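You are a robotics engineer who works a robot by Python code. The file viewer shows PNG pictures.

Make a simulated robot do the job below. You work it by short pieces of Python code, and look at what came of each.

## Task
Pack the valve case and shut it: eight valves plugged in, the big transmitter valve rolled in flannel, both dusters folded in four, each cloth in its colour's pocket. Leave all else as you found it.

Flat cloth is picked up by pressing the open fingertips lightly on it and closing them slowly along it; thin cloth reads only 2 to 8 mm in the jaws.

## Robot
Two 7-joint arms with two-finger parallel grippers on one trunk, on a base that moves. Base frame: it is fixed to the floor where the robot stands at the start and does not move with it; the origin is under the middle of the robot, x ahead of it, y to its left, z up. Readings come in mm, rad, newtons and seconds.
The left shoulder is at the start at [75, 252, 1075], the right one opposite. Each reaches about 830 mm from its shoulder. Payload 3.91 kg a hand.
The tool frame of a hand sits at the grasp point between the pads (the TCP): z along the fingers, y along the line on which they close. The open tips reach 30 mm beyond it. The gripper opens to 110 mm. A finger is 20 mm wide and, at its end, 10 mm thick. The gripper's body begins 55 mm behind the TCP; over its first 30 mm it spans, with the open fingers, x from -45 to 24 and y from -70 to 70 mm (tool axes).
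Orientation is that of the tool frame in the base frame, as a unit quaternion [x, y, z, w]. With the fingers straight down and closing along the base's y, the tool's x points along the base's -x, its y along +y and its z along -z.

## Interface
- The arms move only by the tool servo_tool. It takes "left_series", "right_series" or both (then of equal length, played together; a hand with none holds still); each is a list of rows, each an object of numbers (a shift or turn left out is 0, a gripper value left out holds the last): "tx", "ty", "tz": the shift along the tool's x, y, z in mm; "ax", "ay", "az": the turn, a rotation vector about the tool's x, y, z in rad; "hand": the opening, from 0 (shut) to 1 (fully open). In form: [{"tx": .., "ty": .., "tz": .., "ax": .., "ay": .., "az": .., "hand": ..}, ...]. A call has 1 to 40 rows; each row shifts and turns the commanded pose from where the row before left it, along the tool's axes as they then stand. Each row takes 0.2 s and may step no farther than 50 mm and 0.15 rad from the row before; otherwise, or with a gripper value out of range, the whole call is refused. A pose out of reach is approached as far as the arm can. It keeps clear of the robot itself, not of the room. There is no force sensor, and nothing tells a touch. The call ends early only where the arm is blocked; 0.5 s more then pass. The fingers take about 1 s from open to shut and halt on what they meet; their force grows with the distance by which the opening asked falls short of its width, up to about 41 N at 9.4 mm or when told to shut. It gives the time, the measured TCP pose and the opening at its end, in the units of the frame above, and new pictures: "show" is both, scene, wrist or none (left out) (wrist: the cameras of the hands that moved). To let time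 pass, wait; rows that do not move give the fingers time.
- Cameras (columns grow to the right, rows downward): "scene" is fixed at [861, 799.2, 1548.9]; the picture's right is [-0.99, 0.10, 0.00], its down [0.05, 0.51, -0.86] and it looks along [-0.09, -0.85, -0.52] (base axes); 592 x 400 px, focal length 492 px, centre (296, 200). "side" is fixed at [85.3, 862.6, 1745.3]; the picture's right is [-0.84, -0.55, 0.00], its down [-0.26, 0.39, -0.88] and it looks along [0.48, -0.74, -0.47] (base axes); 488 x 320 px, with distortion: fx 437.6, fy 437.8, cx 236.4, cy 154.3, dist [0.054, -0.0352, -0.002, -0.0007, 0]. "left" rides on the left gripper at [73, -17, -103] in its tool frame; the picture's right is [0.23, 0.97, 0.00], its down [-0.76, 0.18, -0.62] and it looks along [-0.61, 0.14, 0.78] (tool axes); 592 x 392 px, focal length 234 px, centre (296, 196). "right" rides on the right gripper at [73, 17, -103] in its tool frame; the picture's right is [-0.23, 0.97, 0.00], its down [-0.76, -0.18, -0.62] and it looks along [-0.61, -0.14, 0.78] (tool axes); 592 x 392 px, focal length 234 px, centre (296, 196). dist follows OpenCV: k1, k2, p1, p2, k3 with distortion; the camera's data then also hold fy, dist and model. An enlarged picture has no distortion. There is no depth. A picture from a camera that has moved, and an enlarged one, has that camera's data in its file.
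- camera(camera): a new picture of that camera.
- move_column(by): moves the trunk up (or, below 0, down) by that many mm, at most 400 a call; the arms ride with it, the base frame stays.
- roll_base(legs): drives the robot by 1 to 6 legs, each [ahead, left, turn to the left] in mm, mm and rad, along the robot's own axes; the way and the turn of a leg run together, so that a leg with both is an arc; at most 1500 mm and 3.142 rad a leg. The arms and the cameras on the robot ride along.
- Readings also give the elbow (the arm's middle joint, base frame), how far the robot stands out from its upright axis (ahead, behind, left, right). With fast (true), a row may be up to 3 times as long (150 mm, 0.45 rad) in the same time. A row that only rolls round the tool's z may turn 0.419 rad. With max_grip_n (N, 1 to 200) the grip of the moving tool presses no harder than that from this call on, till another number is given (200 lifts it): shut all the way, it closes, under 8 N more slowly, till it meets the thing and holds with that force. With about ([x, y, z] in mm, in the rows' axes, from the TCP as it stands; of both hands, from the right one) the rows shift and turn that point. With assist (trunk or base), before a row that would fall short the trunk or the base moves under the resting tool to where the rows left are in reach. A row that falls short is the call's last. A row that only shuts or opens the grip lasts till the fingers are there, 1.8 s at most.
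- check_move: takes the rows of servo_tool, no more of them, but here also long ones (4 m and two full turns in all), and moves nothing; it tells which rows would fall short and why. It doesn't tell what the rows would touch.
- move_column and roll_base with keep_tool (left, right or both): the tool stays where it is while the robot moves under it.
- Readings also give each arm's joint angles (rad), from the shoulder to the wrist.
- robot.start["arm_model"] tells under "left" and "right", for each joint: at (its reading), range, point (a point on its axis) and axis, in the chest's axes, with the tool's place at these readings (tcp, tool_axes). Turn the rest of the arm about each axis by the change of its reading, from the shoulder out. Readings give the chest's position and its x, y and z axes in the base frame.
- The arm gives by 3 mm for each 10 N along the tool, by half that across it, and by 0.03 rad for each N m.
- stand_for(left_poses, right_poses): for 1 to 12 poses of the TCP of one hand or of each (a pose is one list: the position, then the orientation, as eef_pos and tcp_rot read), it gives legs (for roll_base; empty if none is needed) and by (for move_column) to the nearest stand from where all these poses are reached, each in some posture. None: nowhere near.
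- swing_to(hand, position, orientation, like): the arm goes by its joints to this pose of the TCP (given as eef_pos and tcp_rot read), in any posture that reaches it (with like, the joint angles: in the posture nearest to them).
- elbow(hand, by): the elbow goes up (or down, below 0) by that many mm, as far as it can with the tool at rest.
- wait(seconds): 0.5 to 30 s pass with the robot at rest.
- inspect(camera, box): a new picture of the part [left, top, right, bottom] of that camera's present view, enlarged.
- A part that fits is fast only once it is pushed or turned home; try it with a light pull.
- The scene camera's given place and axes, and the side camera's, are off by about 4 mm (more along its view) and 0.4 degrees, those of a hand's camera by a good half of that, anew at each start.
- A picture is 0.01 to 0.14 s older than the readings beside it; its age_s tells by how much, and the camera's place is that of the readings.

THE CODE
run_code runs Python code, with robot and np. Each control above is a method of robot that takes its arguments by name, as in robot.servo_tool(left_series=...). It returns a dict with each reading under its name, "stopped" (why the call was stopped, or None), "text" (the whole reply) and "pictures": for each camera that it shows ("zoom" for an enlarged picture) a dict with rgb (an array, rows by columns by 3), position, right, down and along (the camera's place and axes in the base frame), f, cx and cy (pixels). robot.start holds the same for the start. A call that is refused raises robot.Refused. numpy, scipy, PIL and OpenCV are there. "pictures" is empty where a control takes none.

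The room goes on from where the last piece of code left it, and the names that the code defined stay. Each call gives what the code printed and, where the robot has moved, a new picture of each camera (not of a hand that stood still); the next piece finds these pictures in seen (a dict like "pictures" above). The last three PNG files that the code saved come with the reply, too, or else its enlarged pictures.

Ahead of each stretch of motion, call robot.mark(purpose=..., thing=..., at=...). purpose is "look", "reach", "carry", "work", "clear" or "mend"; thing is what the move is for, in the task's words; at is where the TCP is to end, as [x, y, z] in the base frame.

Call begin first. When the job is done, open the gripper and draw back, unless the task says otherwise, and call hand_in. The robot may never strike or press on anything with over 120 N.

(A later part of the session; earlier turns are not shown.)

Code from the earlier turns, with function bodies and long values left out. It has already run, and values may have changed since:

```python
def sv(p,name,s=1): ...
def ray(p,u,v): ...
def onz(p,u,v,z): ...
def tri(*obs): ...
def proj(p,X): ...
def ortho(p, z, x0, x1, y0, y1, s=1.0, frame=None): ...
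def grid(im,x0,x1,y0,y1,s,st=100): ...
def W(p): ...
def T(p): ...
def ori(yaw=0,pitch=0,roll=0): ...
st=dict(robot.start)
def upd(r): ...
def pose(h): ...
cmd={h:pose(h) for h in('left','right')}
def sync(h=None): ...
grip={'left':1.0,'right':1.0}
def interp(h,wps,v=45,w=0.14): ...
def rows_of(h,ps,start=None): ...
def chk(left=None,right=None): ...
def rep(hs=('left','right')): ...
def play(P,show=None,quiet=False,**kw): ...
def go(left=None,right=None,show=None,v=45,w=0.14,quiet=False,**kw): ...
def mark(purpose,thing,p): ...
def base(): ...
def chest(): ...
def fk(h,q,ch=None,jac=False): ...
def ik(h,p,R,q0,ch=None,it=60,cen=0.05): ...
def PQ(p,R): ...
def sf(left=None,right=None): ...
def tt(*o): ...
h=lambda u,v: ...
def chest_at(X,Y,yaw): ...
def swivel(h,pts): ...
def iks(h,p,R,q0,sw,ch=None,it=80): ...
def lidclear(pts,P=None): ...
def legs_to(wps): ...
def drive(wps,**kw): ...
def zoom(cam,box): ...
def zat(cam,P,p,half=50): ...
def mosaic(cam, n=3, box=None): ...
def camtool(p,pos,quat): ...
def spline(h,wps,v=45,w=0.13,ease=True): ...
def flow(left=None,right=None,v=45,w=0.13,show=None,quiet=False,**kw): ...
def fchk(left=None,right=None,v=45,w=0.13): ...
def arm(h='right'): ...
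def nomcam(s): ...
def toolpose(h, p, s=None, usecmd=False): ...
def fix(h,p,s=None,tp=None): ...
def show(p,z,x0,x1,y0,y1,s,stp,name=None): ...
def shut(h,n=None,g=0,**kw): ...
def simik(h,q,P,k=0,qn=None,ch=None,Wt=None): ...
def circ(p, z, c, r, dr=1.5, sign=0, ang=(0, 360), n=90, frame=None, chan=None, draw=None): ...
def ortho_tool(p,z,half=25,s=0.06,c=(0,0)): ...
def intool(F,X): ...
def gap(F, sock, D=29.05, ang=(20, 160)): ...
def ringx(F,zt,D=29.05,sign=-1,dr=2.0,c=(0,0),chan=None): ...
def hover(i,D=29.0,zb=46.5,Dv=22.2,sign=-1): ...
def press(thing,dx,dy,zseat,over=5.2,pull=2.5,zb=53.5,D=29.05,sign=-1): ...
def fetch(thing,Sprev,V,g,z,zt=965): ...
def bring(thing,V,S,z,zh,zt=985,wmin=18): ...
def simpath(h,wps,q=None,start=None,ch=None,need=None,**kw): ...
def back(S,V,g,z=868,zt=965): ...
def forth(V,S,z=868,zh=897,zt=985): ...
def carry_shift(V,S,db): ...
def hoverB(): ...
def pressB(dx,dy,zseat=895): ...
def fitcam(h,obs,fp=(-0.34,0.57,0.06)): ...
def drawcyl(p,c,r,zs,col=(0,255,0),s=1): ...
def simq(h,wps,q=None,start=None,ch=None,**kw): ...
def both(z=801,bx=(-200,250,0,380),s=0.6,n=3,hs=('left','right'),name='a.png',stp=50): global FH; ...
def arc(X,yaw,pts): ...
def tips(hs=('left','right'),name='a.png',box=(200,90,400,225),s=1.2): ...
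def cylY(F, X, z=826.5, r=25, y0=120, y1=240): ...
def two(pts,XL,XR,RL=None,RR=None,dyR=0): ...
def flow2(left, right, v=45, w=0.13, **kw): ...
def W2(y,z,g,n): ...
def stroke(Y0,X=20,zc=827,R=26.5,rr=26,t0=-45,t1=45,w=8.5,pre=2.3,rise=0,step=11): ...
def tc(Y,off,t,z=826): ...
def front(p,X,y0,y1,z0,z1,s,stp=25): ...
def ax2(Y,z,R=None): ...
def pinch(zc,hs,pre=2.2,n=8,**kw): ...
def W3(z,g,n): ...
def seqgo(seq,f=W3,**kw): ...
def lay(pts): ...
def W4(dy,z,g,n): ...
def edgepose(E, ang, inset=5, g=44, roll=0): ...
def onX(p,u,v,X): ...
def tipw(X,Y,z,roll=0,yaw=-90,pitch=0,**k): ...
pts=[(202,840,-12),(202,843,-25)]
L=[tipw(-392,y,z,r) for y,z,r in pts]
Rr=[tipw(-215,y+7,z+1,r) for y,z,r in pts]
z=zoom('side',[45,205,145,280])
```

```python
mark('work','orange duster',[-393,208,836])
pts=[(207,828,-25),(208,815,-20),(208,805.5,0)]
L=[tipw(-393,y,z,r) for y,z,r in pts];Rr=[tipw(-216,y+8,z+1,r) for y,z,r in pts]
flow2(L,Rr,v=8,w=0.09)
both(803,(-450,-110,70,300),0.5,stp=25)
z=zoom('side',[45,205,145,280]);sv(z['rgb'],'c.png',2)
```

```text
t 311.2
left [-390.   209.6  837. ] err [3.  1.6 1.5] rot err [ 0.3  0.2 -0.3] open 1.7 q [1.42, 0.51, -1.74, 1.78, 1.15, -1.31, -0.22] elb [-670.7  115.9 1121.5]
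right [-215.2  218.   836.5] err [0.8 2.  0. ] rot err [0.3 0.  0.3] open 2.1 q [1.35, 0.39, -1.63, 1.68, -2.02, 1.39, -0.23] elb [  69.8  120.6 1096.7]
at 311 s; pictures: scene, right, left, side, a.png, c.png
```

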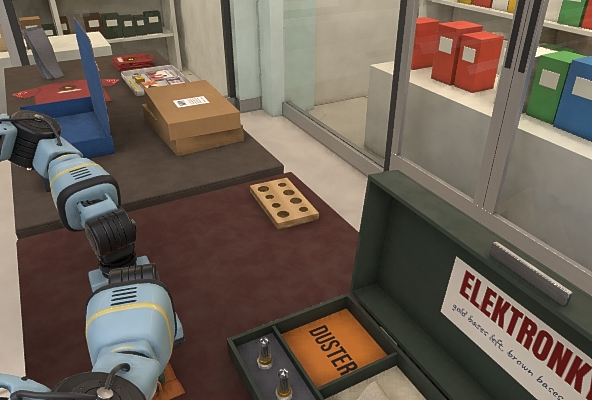

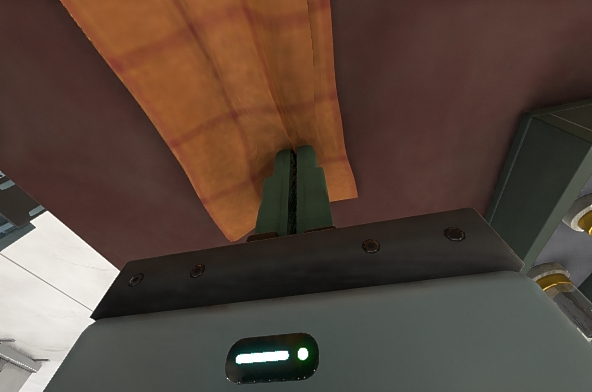

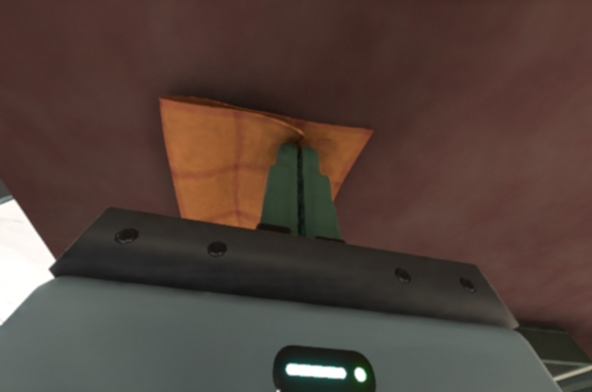

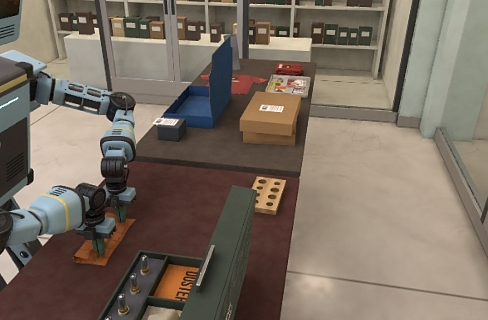

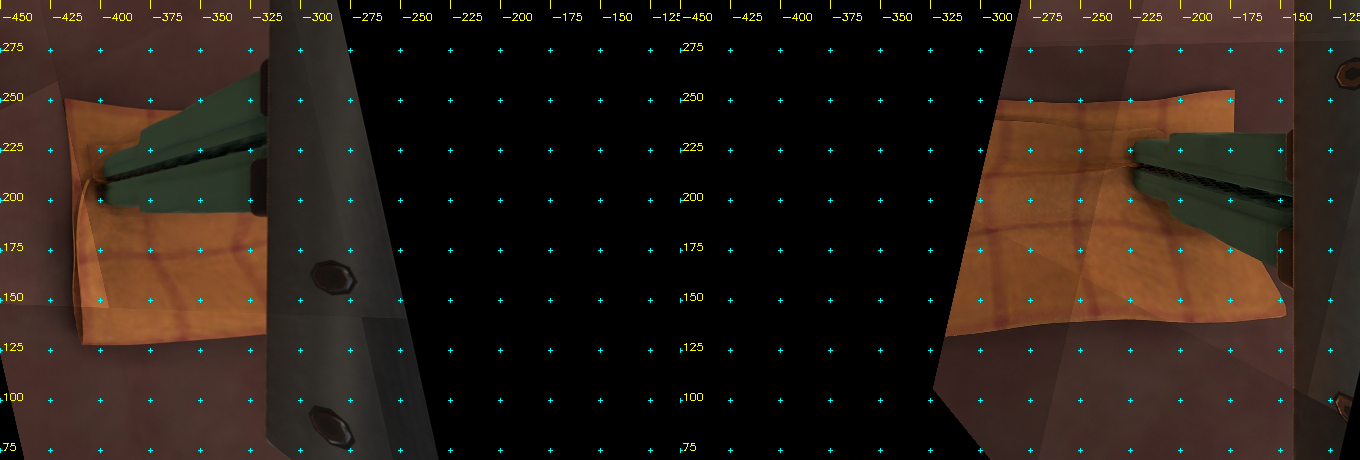

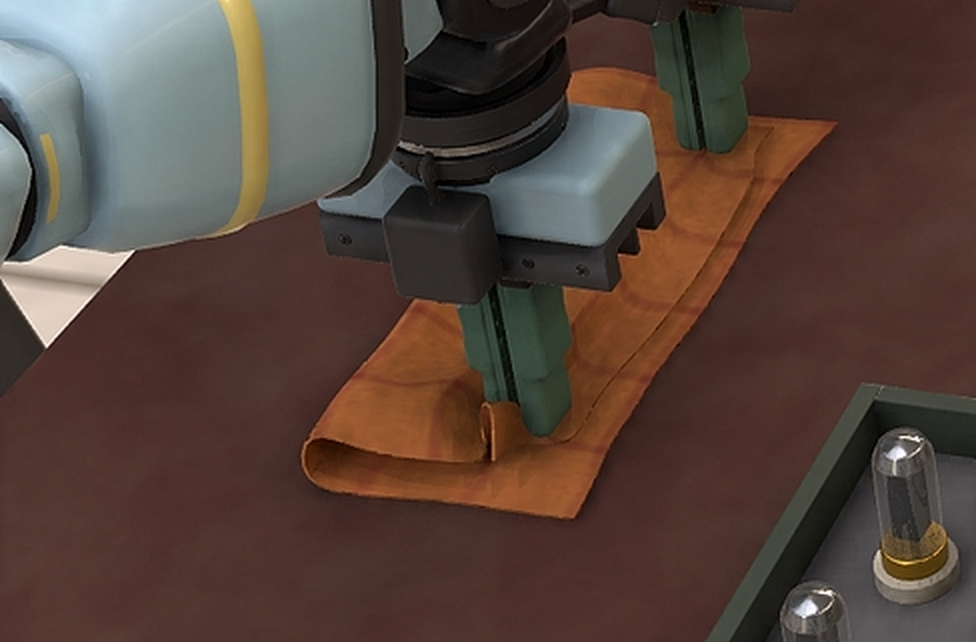

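```python
mark('clear','orange duster',[-393,222,900])
def smooth(h,zc,g1=28,n=7,dirn=(0,1)):
    p,R=cmd[h];P=[(np.array([p[0],p[1],zc]),R,0.0)]
    d=np.array([*dirn,0.])
    for i in range(1,n+1):
        g=g1*i/n;P.append((np.array([p[0],p[1],zc])+d*g/2,R,g/110))
    P+=[P[-1]]
    q=P[-1][0]
    for dz in(3,10,25,45): P.append((q+[0,0,dz],R,g1/110))
    return P
play({'left':smooth('left',831.3),'right':smooth('right',832.5)})
both(803,(-450,-110,70,300),0.5,stp=25)
z=zoom('side',[45,205,145,280]);sv(z['rgb'],'c.png',2)
```

```text
t 314.2
left [-391.1  224.9  877. ] err [1.9 2.9 0.7] rot err [-0.  -0.2 -0.2] open 27.9 q [1.48, 0.53, -1.68, 1.8, 1.23, -1.37, -0.26] elb [-677.7  119.9 1137. ]
right [-214.5  232.2  877.6] err [1.5 2.2 0.1] rot err [-0.  -0.2  0.3] open 28.7 q [1.41, 0.4, -1.59, 1.69, -1.95, 1.46, -0.25] elb [  72.8  131.2 1112.6]
at 314 s; pictures: scene, right, left, side, a.png, c.png
```

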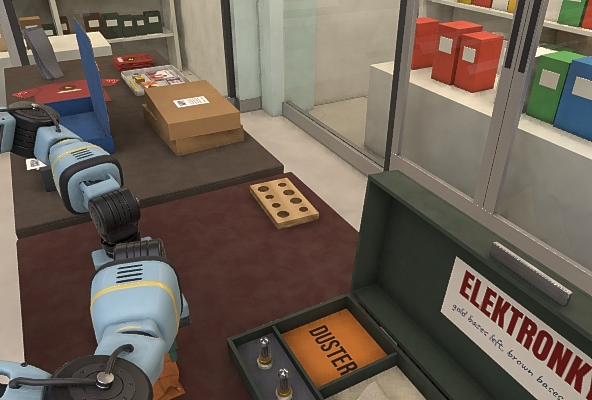

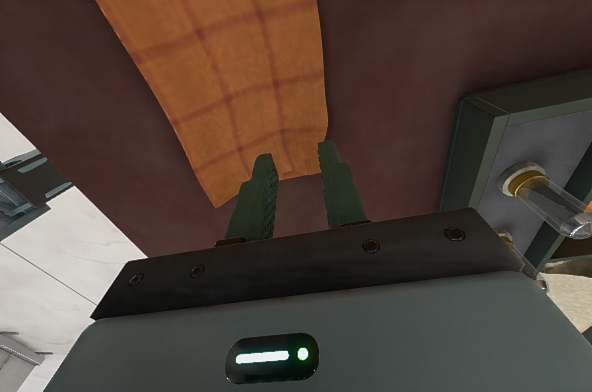

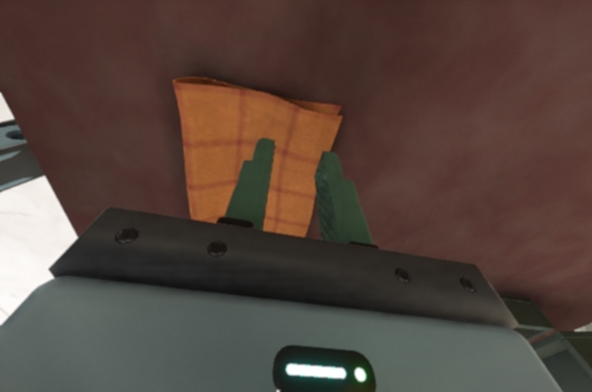

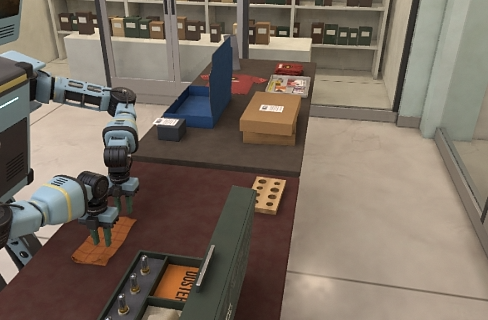

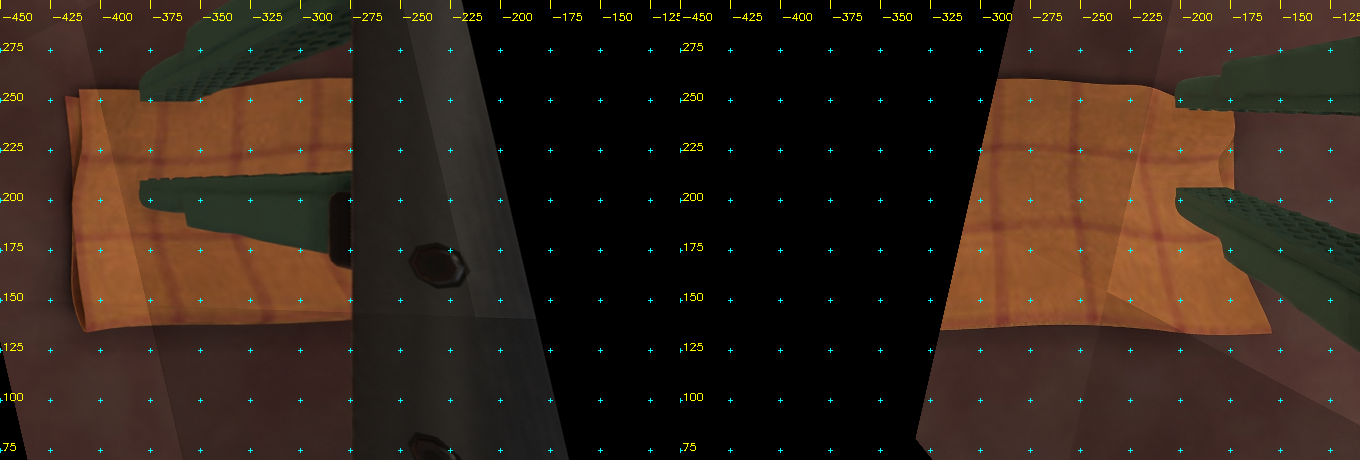

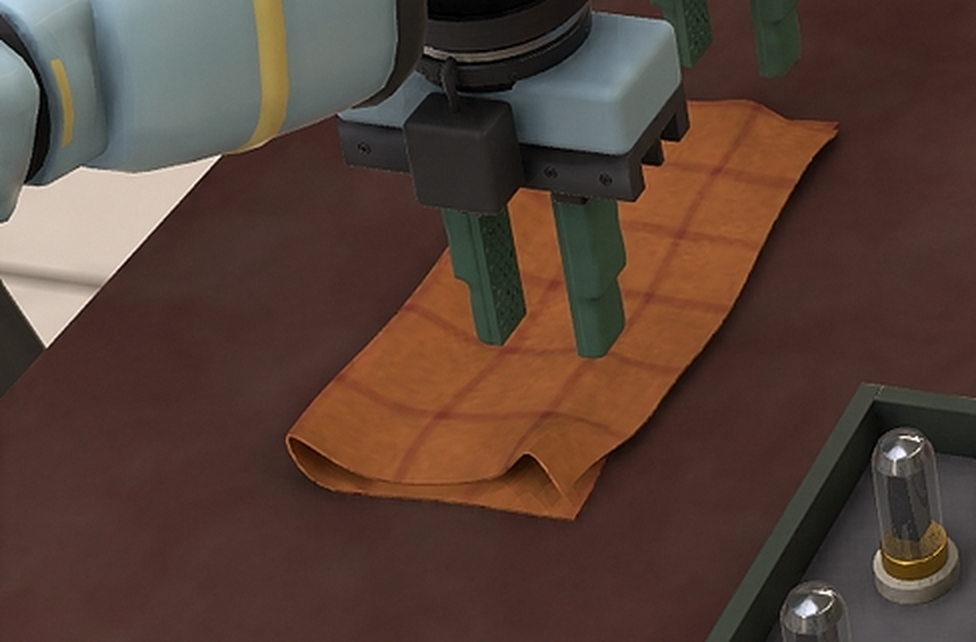

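```python
ZS=zoom('side',[66,240,116,273]);sv(ZS['rgb'],'c.png',2.2)
Rz=fix('right',zoom('right',[190,110,360,222]));sv(Rz['rgb'],'b.png',1.8)
Lz=fix('left',zoom('left',[165,50,355,175]))
sv(np.hstack([show(Lz,802,-440,-340,120,280,0.25,10),show(Rz,802,-230,-130,120,280,0.25,10),show(ZS,802,-230,-130,120,280,0.25,10)]),'a.png')
```

```text
at 314 s; pictures: c.png, b.png, a.png
```

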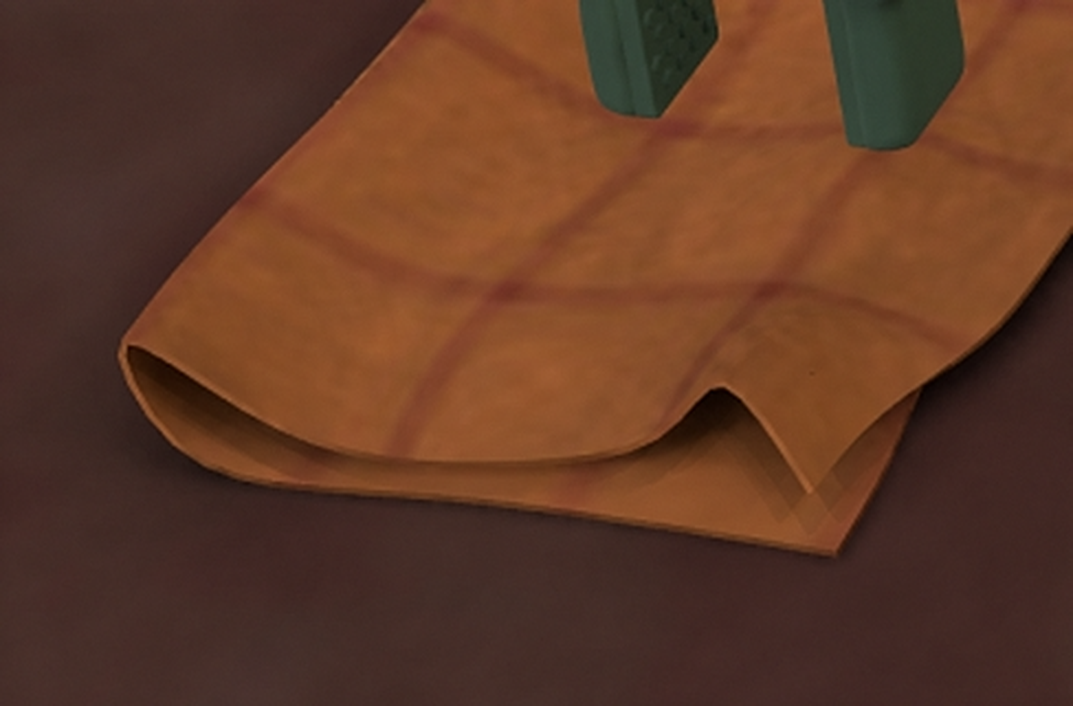

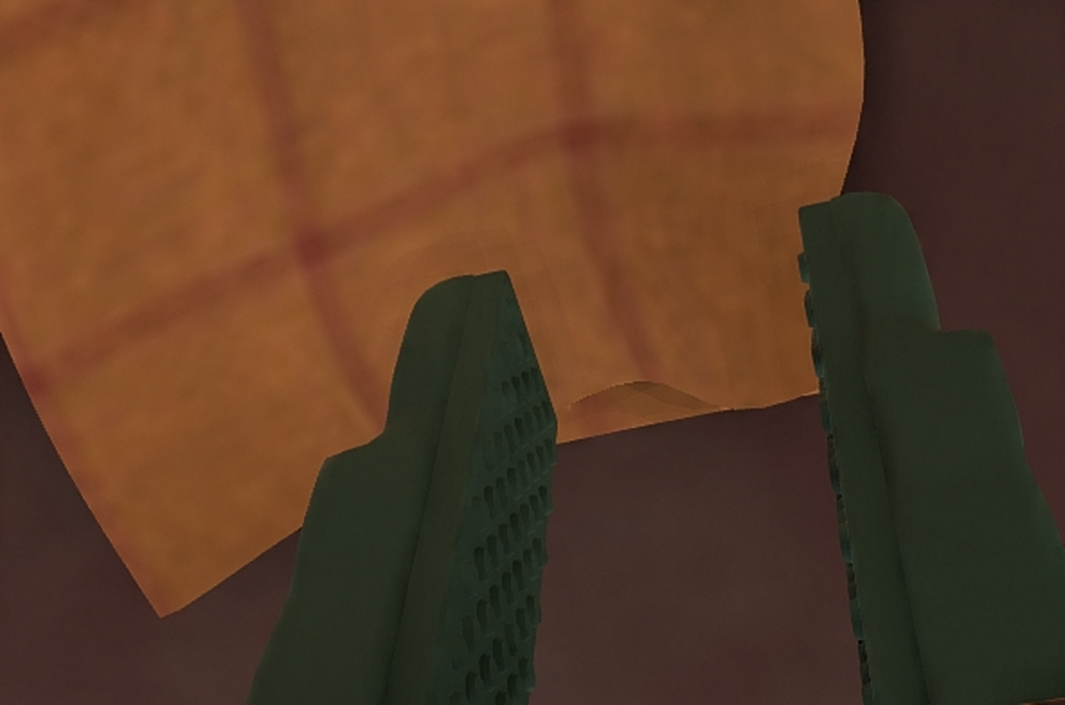

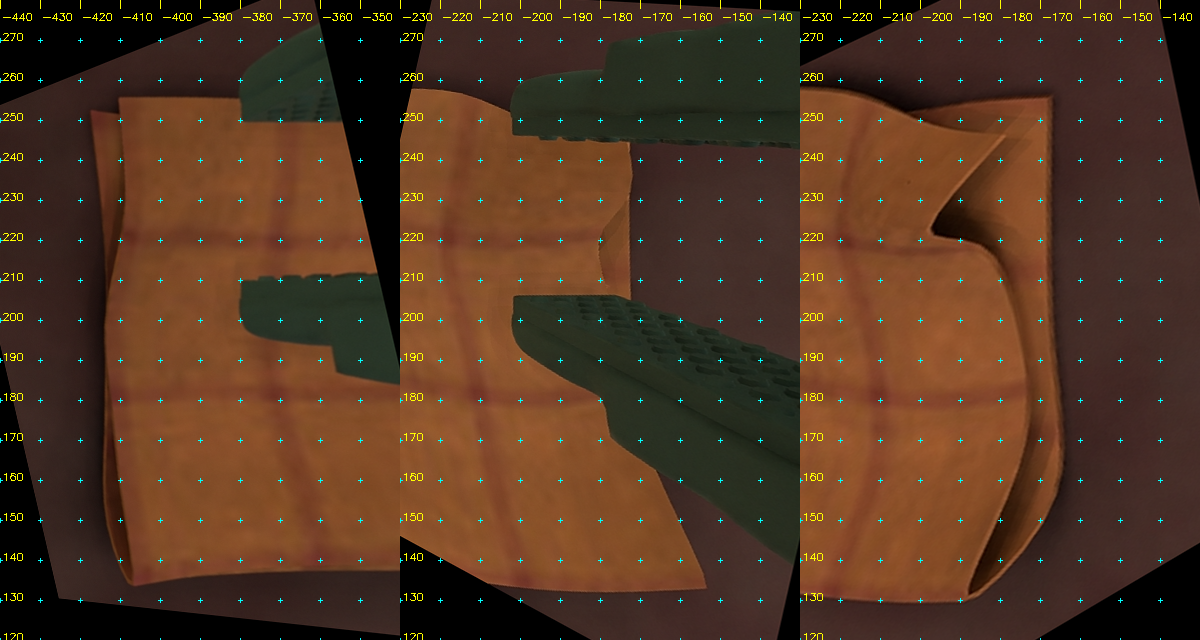

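```python
mark('reach','orange duster',[-197,200,842])
R0=ori(0,0,-1.2)
Rr=[dict(p=[-205,212,885],R=ori(-45),g=38),dict(p=[-198,199,868],R=R0,g=46),dict(p=[-198,199,842],v=15)]
L=[dict(p=[-410,235,930],R=ori(-90,8)),dict(p=[-440,260,990],R=ori(-90,20))]
print(fchk(left=L,right=Rr))
flow(left=L,right=Rr,v=30,w=0.15)
Rz=fix('right',zoom('right',[200,90,400,222]));sv(Rz['rgb'],'b.png',1.8)
ZS=zoom('side',[66,240,116,273]);sv(ZS['rgb'],'c.png',2)
sv(show(Rz,802,-250,-140,150,260,0.2,10),'a.png')
```

```text
15 rows: every row is in reach
True
t 317.5
left [-438.4  264.7  991.2] err [1.6 4.7 1.2] rot err [-0.   0.  -0.1] open 27.9 q [1.56, 0.8, -1.46, 1.85, 1.58, -1.26, -0.57] elb [-752.8   83.  1177.8]
right [-196.6  201.4  841.9] err [ 1.4  2.4 -0.1] rot err [-0.1  0.2  0.1] open 45.6 q [1.46, 0.46, -1.78, 1.78, -1.96, 1.27, -1.73] elb [  93.9  127.  1125.3]
at 317 s; pictures: scene, right, left, side, b.png, c.png, a.png
```

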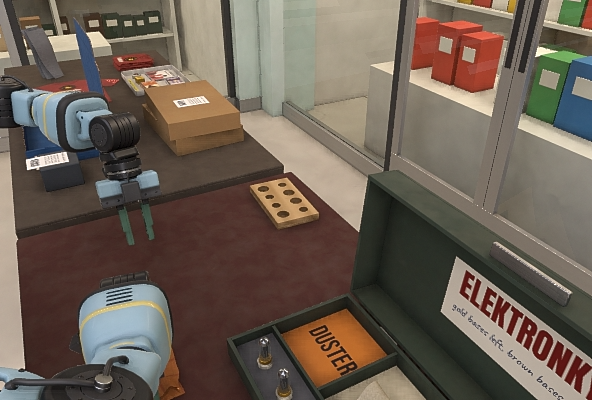

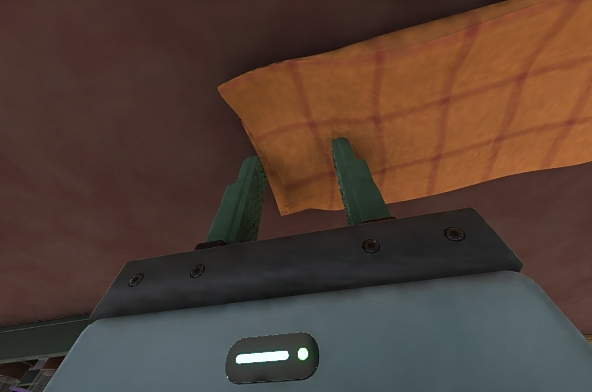

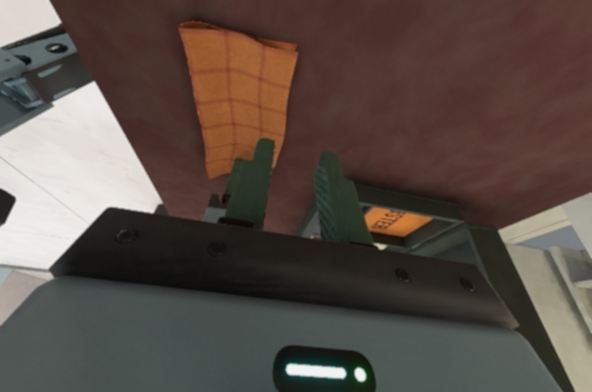

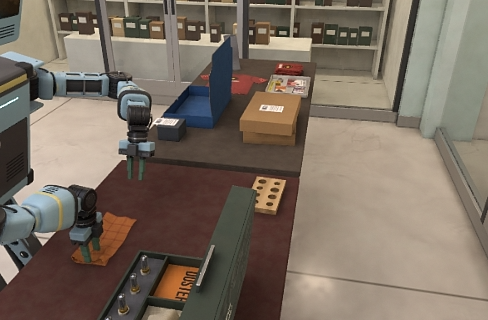

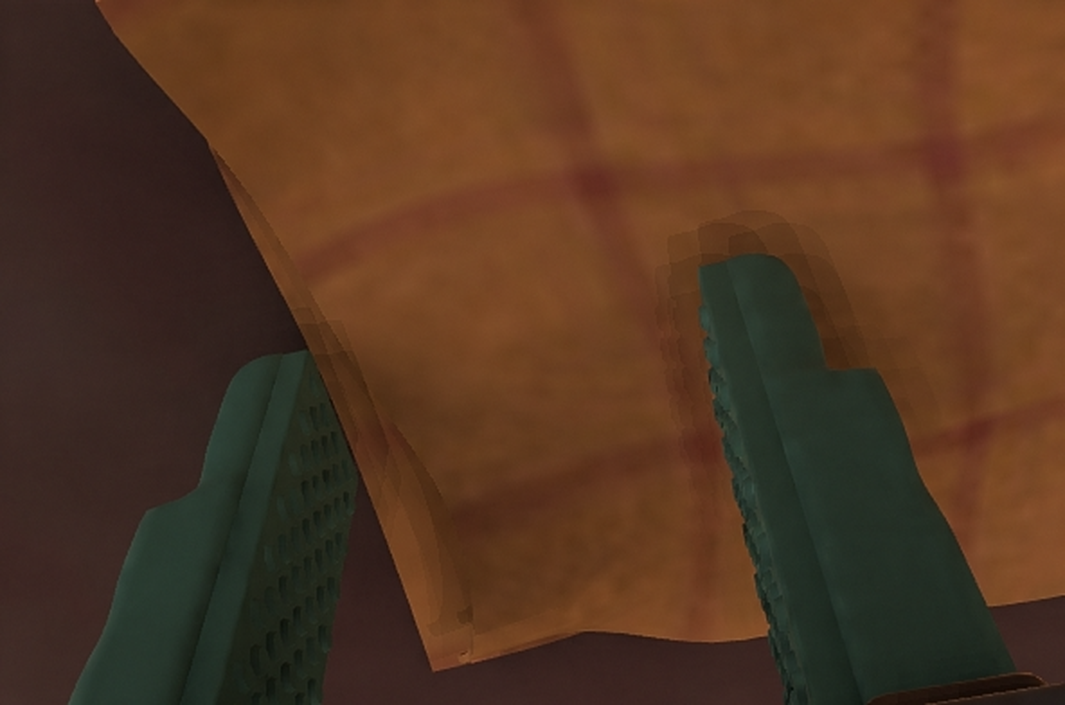

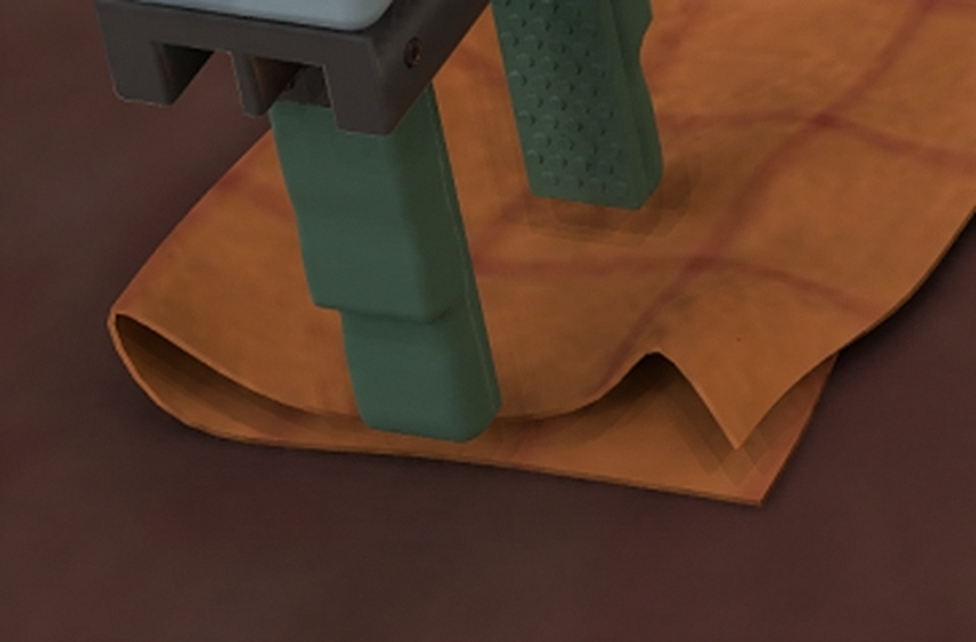

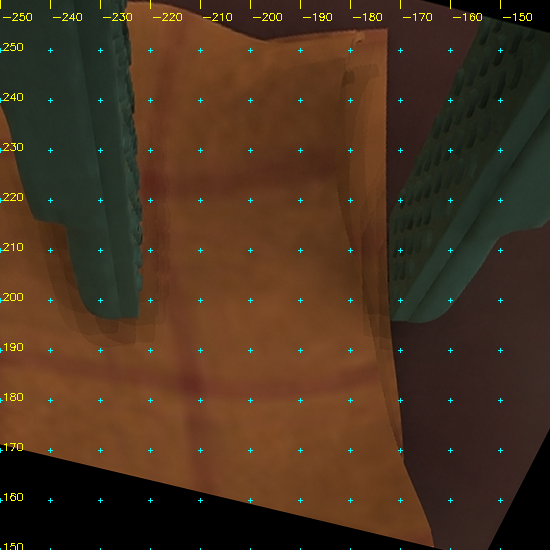

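```python
def sweep(h,zc,dirn,pre=3,n=11,frac=1.0,dxy=(0,0),**kw):
    # press, then close while the inner finger stays where it is; dirn: from the outer finger to the inner one
    p=cmd[h][0]+[*dxy,0];P=spline(h,[dict(p=[p[0],p[1],zc+4],v=20),dict(p=[p[0],p[1],zc-pre],v=5)])
    g=grip[h];q,R=P[-1][:2];d=np.array([*dirn,0.]);P+=[P[-1]]
    for i in range(n):
        s=(i+1)/n;P.append((q+d*frac*g*110*s/2,R,g*(1-s)))
    P+=[P[-1]]*2
    return P
mark('reach','orange duster',[-221,200,829])
play({'right':sweep('right',831.4,(-1,0),3.0,dxy=(-0.5,1))},max_grip_n=41)
Rz=fix('right',zoom('right',[200,90,400,222]));sv(Rz['rgb'],'b.png',1.8)
ZS=zoom('side',[64,232,118,268]);sv(ZS['rgb'],'c.png',2)
```

```text
t 320.9
right [-219.3  202.7  832.2] err [2.2 2.7 3.8] rot err [ 0.  -0.4 -0.1] open 6.0 q [1.46, 0.38, -1.8, 1.72, -1.96, 1.26, -1.71] elb [  69.2  137.2 1122.6]
at 321 s; pictures: scene, right, side, b.png, c.png
```

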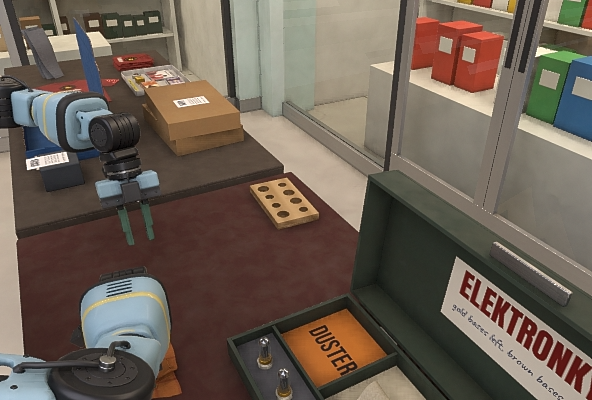

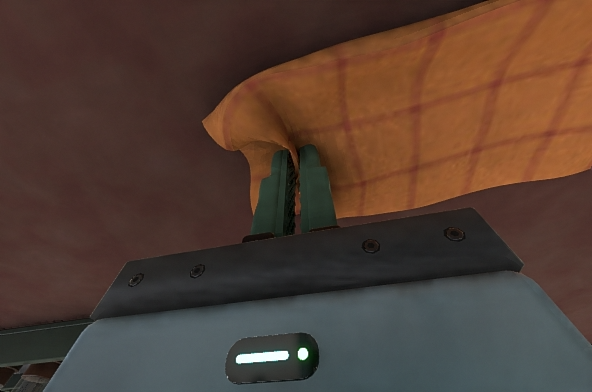

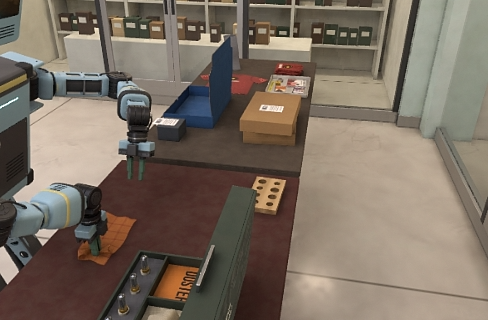

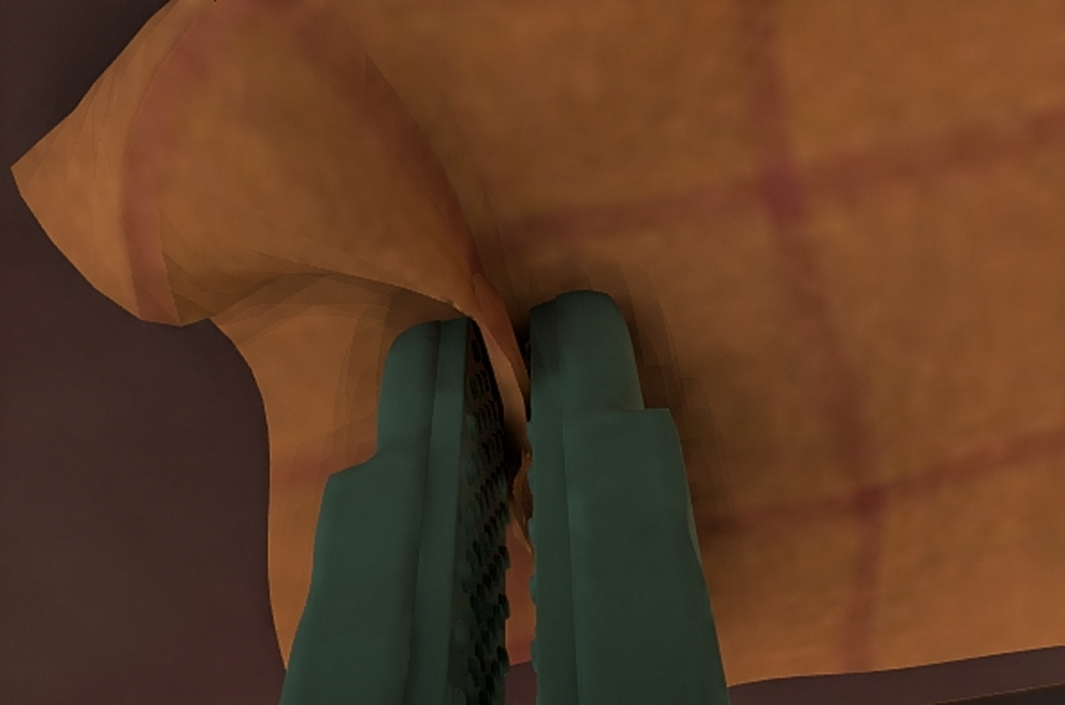

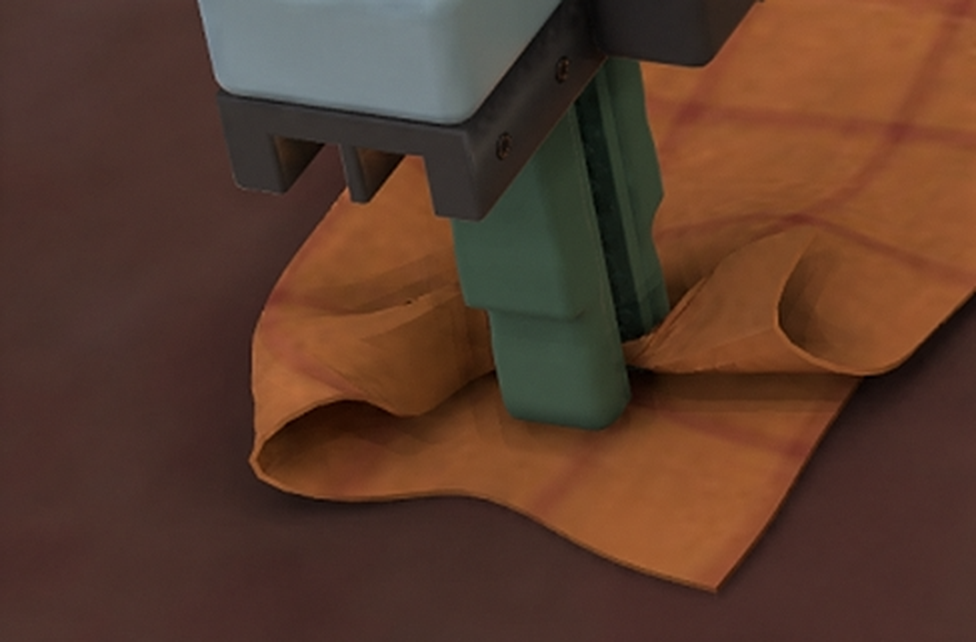

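```python
mark('mend','orange duster',[-197,200,829])
p,R=cmd['right'];P=[]
for i in range(1,9):
    g=6+42*i/8;P.append((p+[(g)/2,0,1.5],R,g/110))
play({'right':P+[P[-1]]})
Rz=fix('right',zoom('right',[200,90,400,222]));sv(Rz['rgb'],'b.png',1.8)
ZS=zoom('side',[64,232,118,268]);sv(ZS['rgb'],'c.png',2)
sv(show(Rz,802,-250,-140,150,260,0.2,10),'a.png')
```

```text
t 322.9
right [-199.2  201.8  832.9] err [-1.7  1.8  3. ] rot err [ 0.1  0.3 -0.2] open 47.4 q [1.46, 0.45, -1.81, 1.76, -1.96, 1.24, -1.73] elb [  86.1  130.4 1124. ]
at 323 s; pictures: scene, right, side, b.png, c.png, a.png
```

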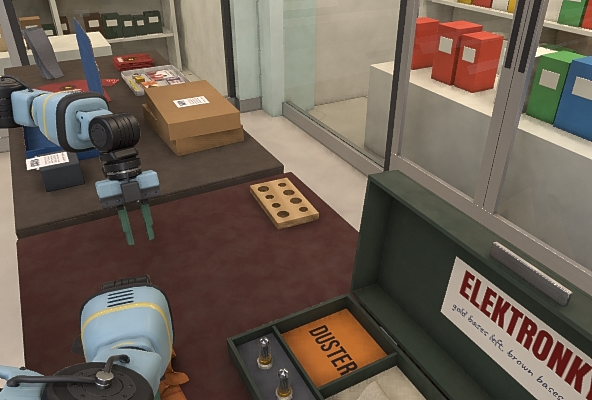

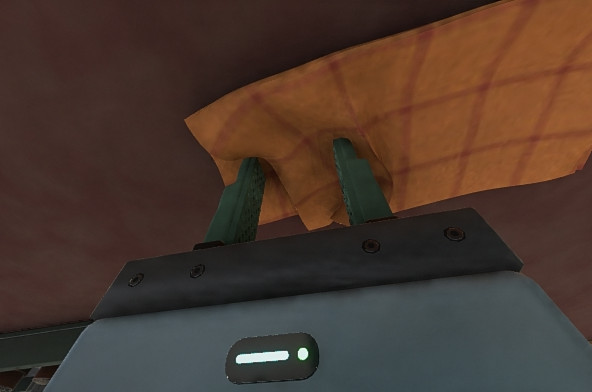

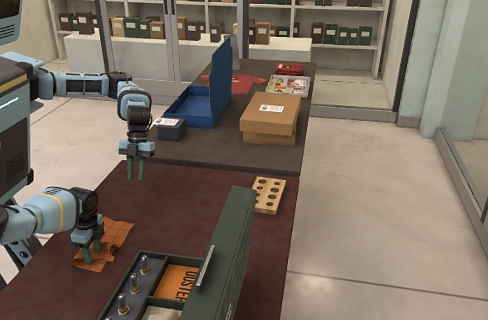

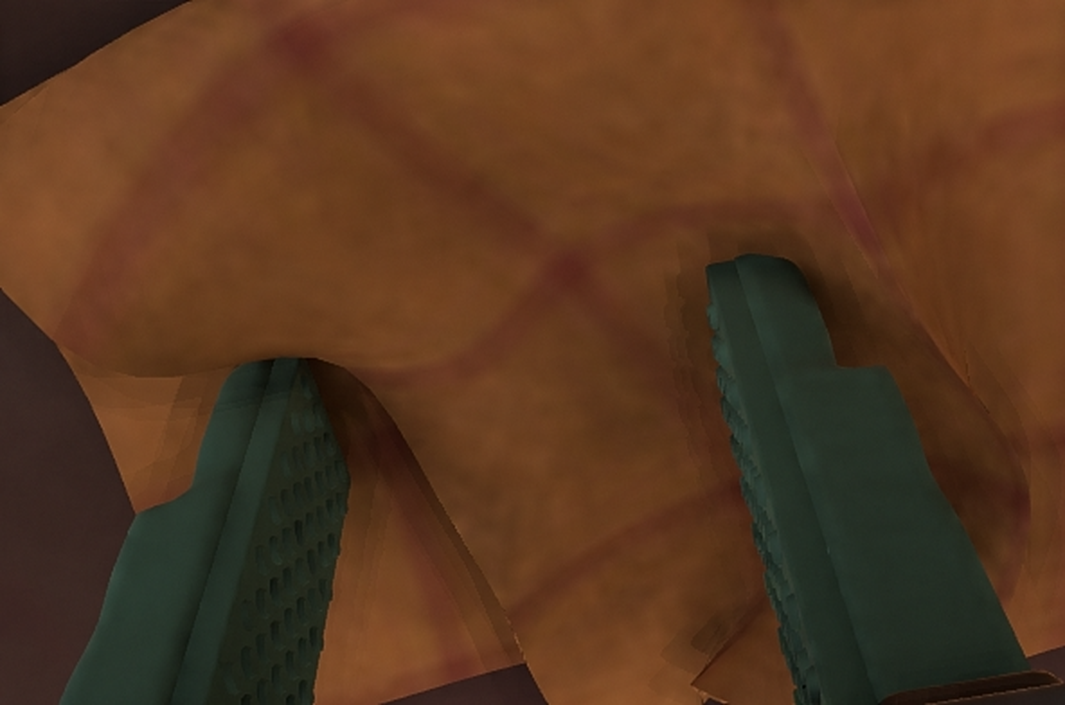

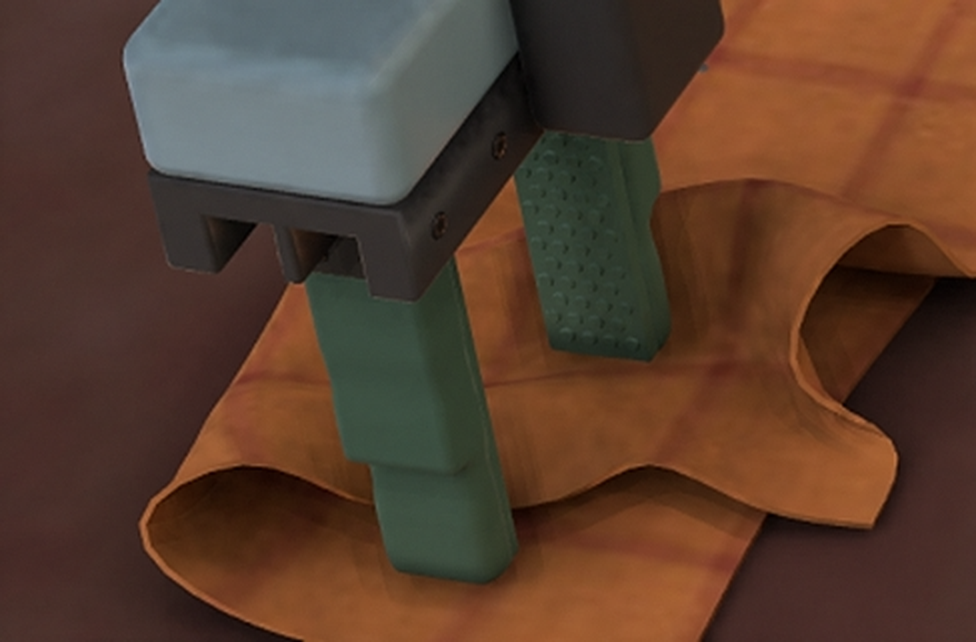

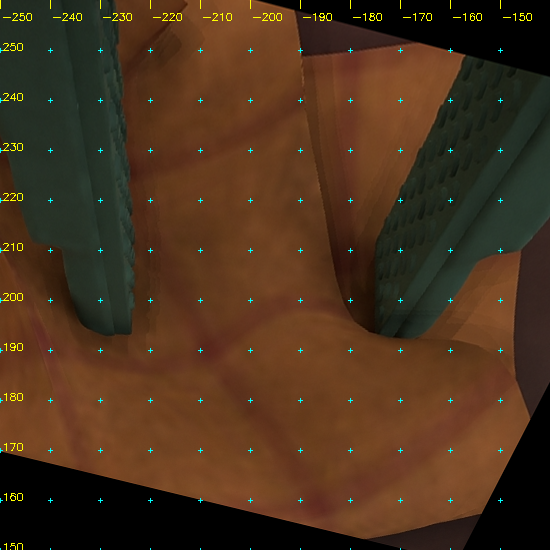

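```python
ZS=zoom('side',[50,205,150,280]);sv(ZS['rgb'],'c.png',2)
Lp=fix('left',mosaic('left',3,(100,0,400,260)))
Rp=fix('right',mosaic('right',3,(0,0,592,270)))
sv(np.hstack([show(Lp,802,-420,-120,100,300,0.45,25),show(Rp,802,-420,-120,100,300,0.45,25)]),'a.png')
print(st['right_eef_pos'] if 'right_eef_pos' in st else list(st.keys()))
```

```text
[1057.6, 202.5, 832.9]
at 323 s; pictures: c.png, a.png
```

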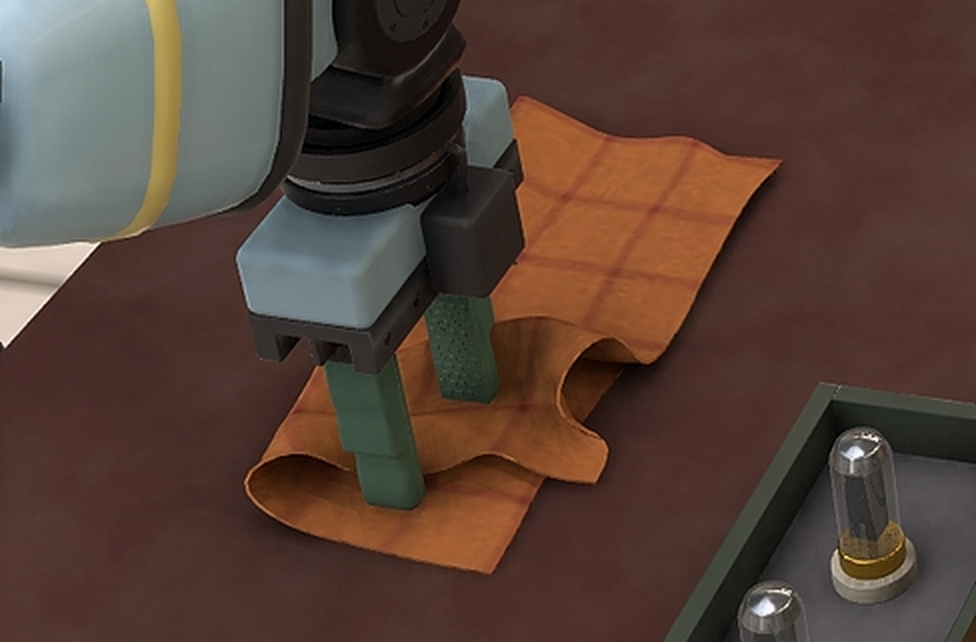

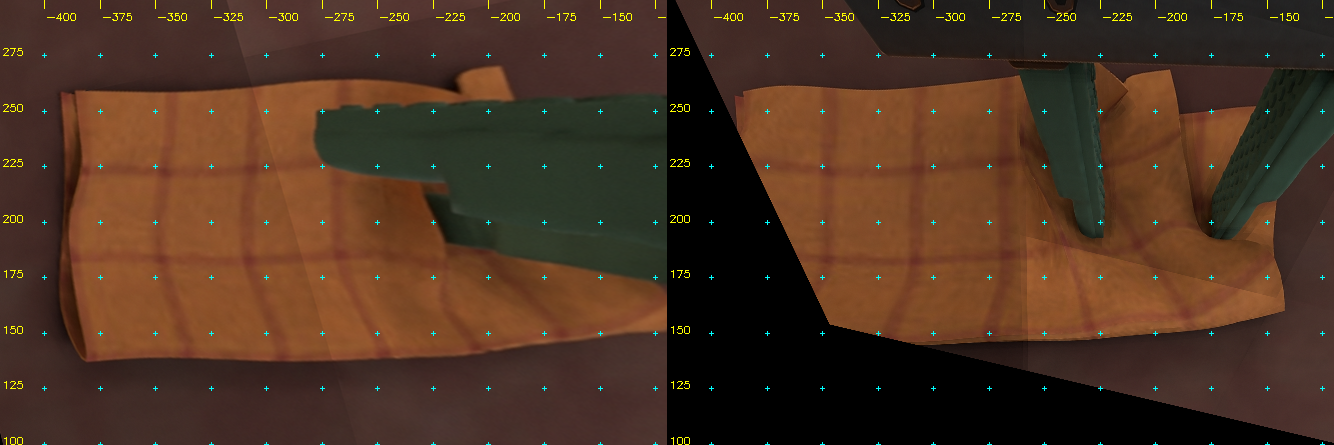

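```python
mark('mend','orange duster',[-171,199,842])
R3=ori(0,0,3)
flow(right=[dict(p=[-201,200,832.6],R=R3,n=2),dict(p=[-174,199,832.6],v=4),dict(p=[-173,199,843],v=5,R=ori(0,0,-2.5))])
Rz=fix('right',zoom('right',[190,70,420,222]));sv(Rz['rgb'],'b.png',1.8)
ZS=zoom('side',[66,235,126,275]);sv(ZS['rgb'],'c.png',2)
sv(show(Rz,802,-240,-120,140,270,0.2,10),'a.png')
```

```text
t 325.5
right [-171.1  202.   843.4] err [1.9 3.  0.4] rot err [-0.  -0.2 -0.2] open 47.6 q [1.48, 0.54, -1.8, 1.83, -1.95, 1.23, -1.76] elb [ 115.1  121.3 1132.8]
at 326 s; pictures: scene, right, side, b.png, c.png, a.png
```

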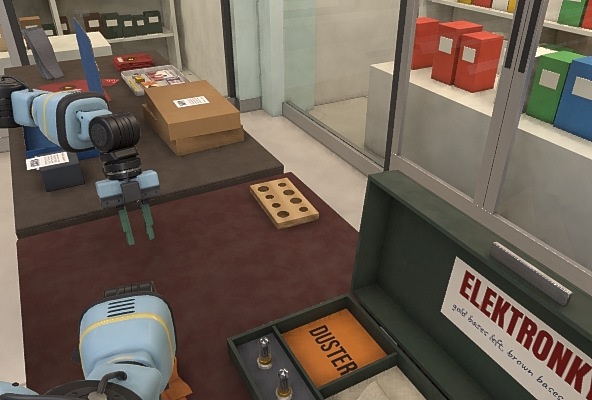

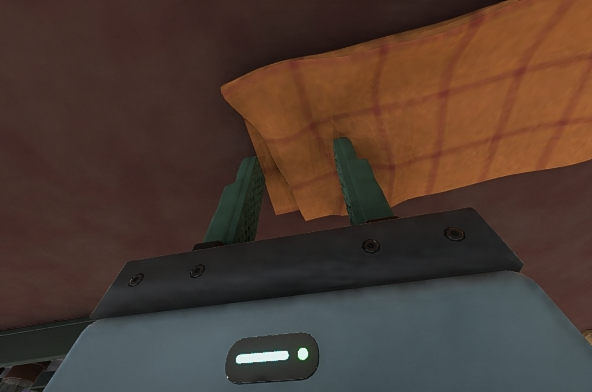

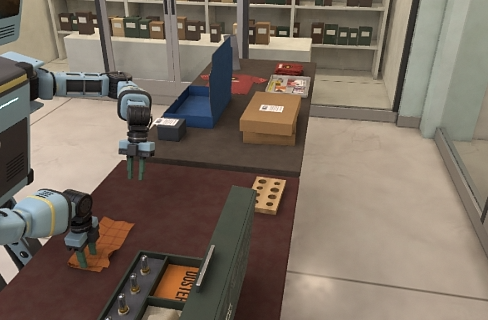

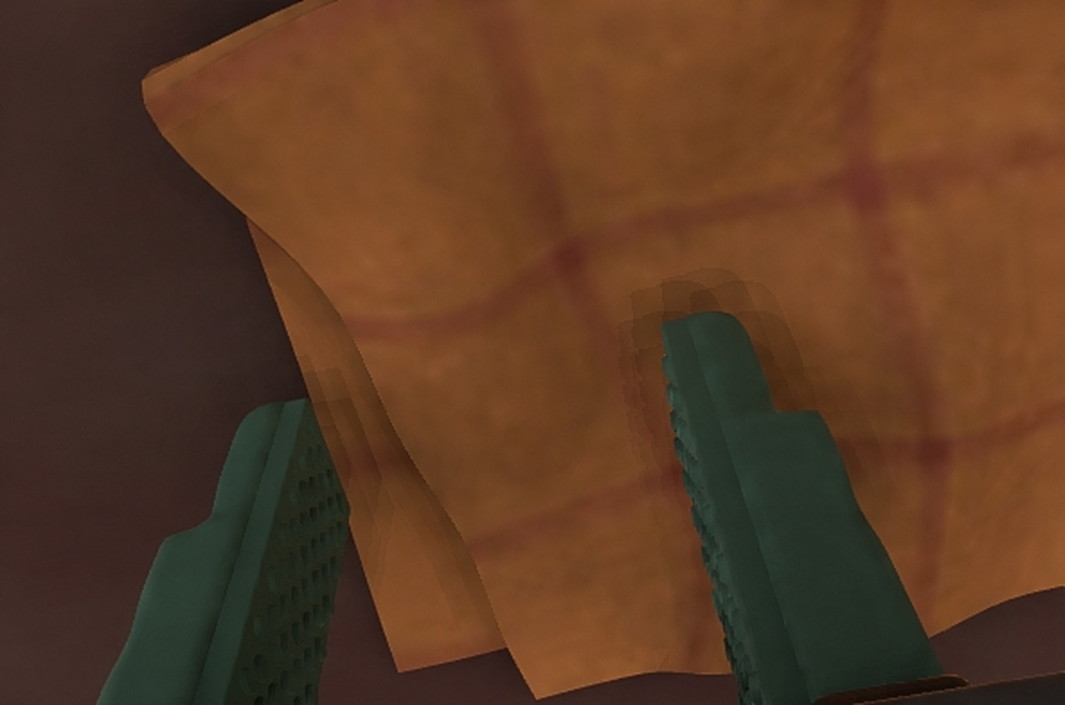

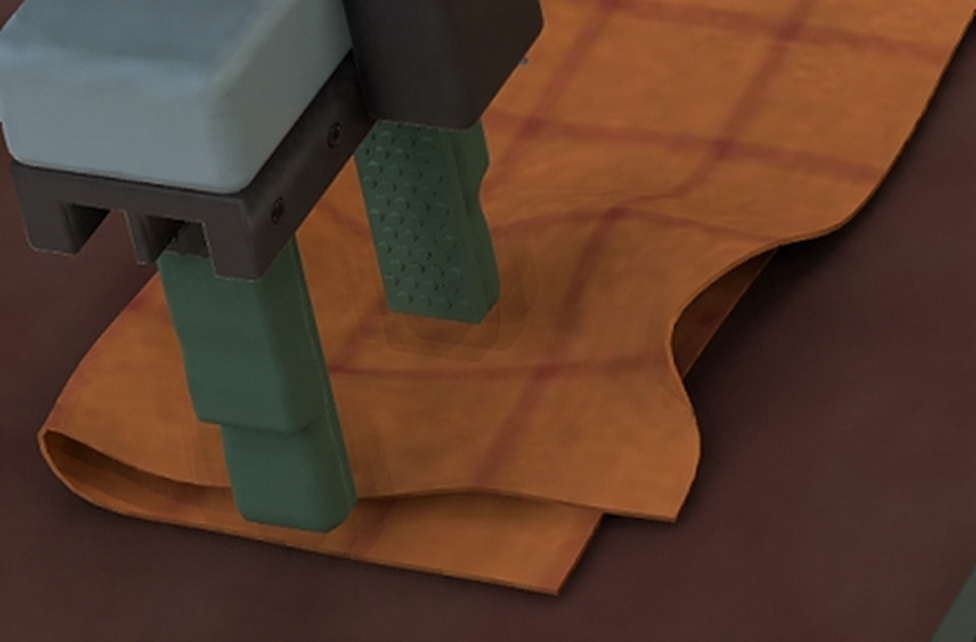

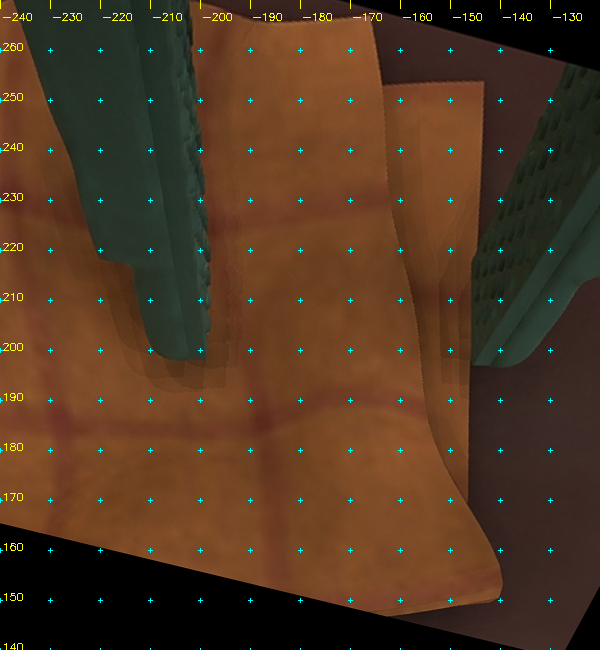

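```python
def swpose(I,g,dh,yaw=0,sg=1,amax=6):
    # I: inner fingertip edge; the outer finger lies on the hand's right (sg=1) or left (sg=-1)
    a=min(amax,np.degrees(np.arcsin(min(1,dh/(g+4)))));R=ori(yaw,0,-sg*a);u=-sg*R[:,1]
    return (np.array(I,float)+u*g/2-30*R[:,2],R,g/110)
I=np.array([-201.3,199,798.7])
p0,R0,_=swpose(I,48,1.4);print(p0,R0[:,1])
mark('mend','orange duster',swpose(I,0,1.4)[0])
P=spline('right',[dict(p=p0+[0,0,8],R=R0,v=10),dict(p=p0,v=4)]);P+=[P[-1]]
P+=[swpose(I,g,1.4) for g in np.arange(44,23,-4)];P+=[P[-1]]
play({'right':P})
Rz=fix('right',zoom('right',[190,70,420,222]));sv(Rz['rgb'],'b.png',1.8)
ZS=zoom('side',[66,235,126,275]);sv(ZS['rgb'],'c.png',2)
```

```text
[-176.5  199.   828. ] [-1.  0.  0.]
t 328.1
right [-184.4  201.5  832.4] err [3.5 2.5 4.3] rot err [ 0.  -0.8 -0.2] open 24.2 q [1.46, 0.49, -1.8, 1.78, -1.96, 1.23, -1.75] elb [ 102.3  124.  1127.2]
at 328 s; pictures: scene, right, side, b.png, c.png
```

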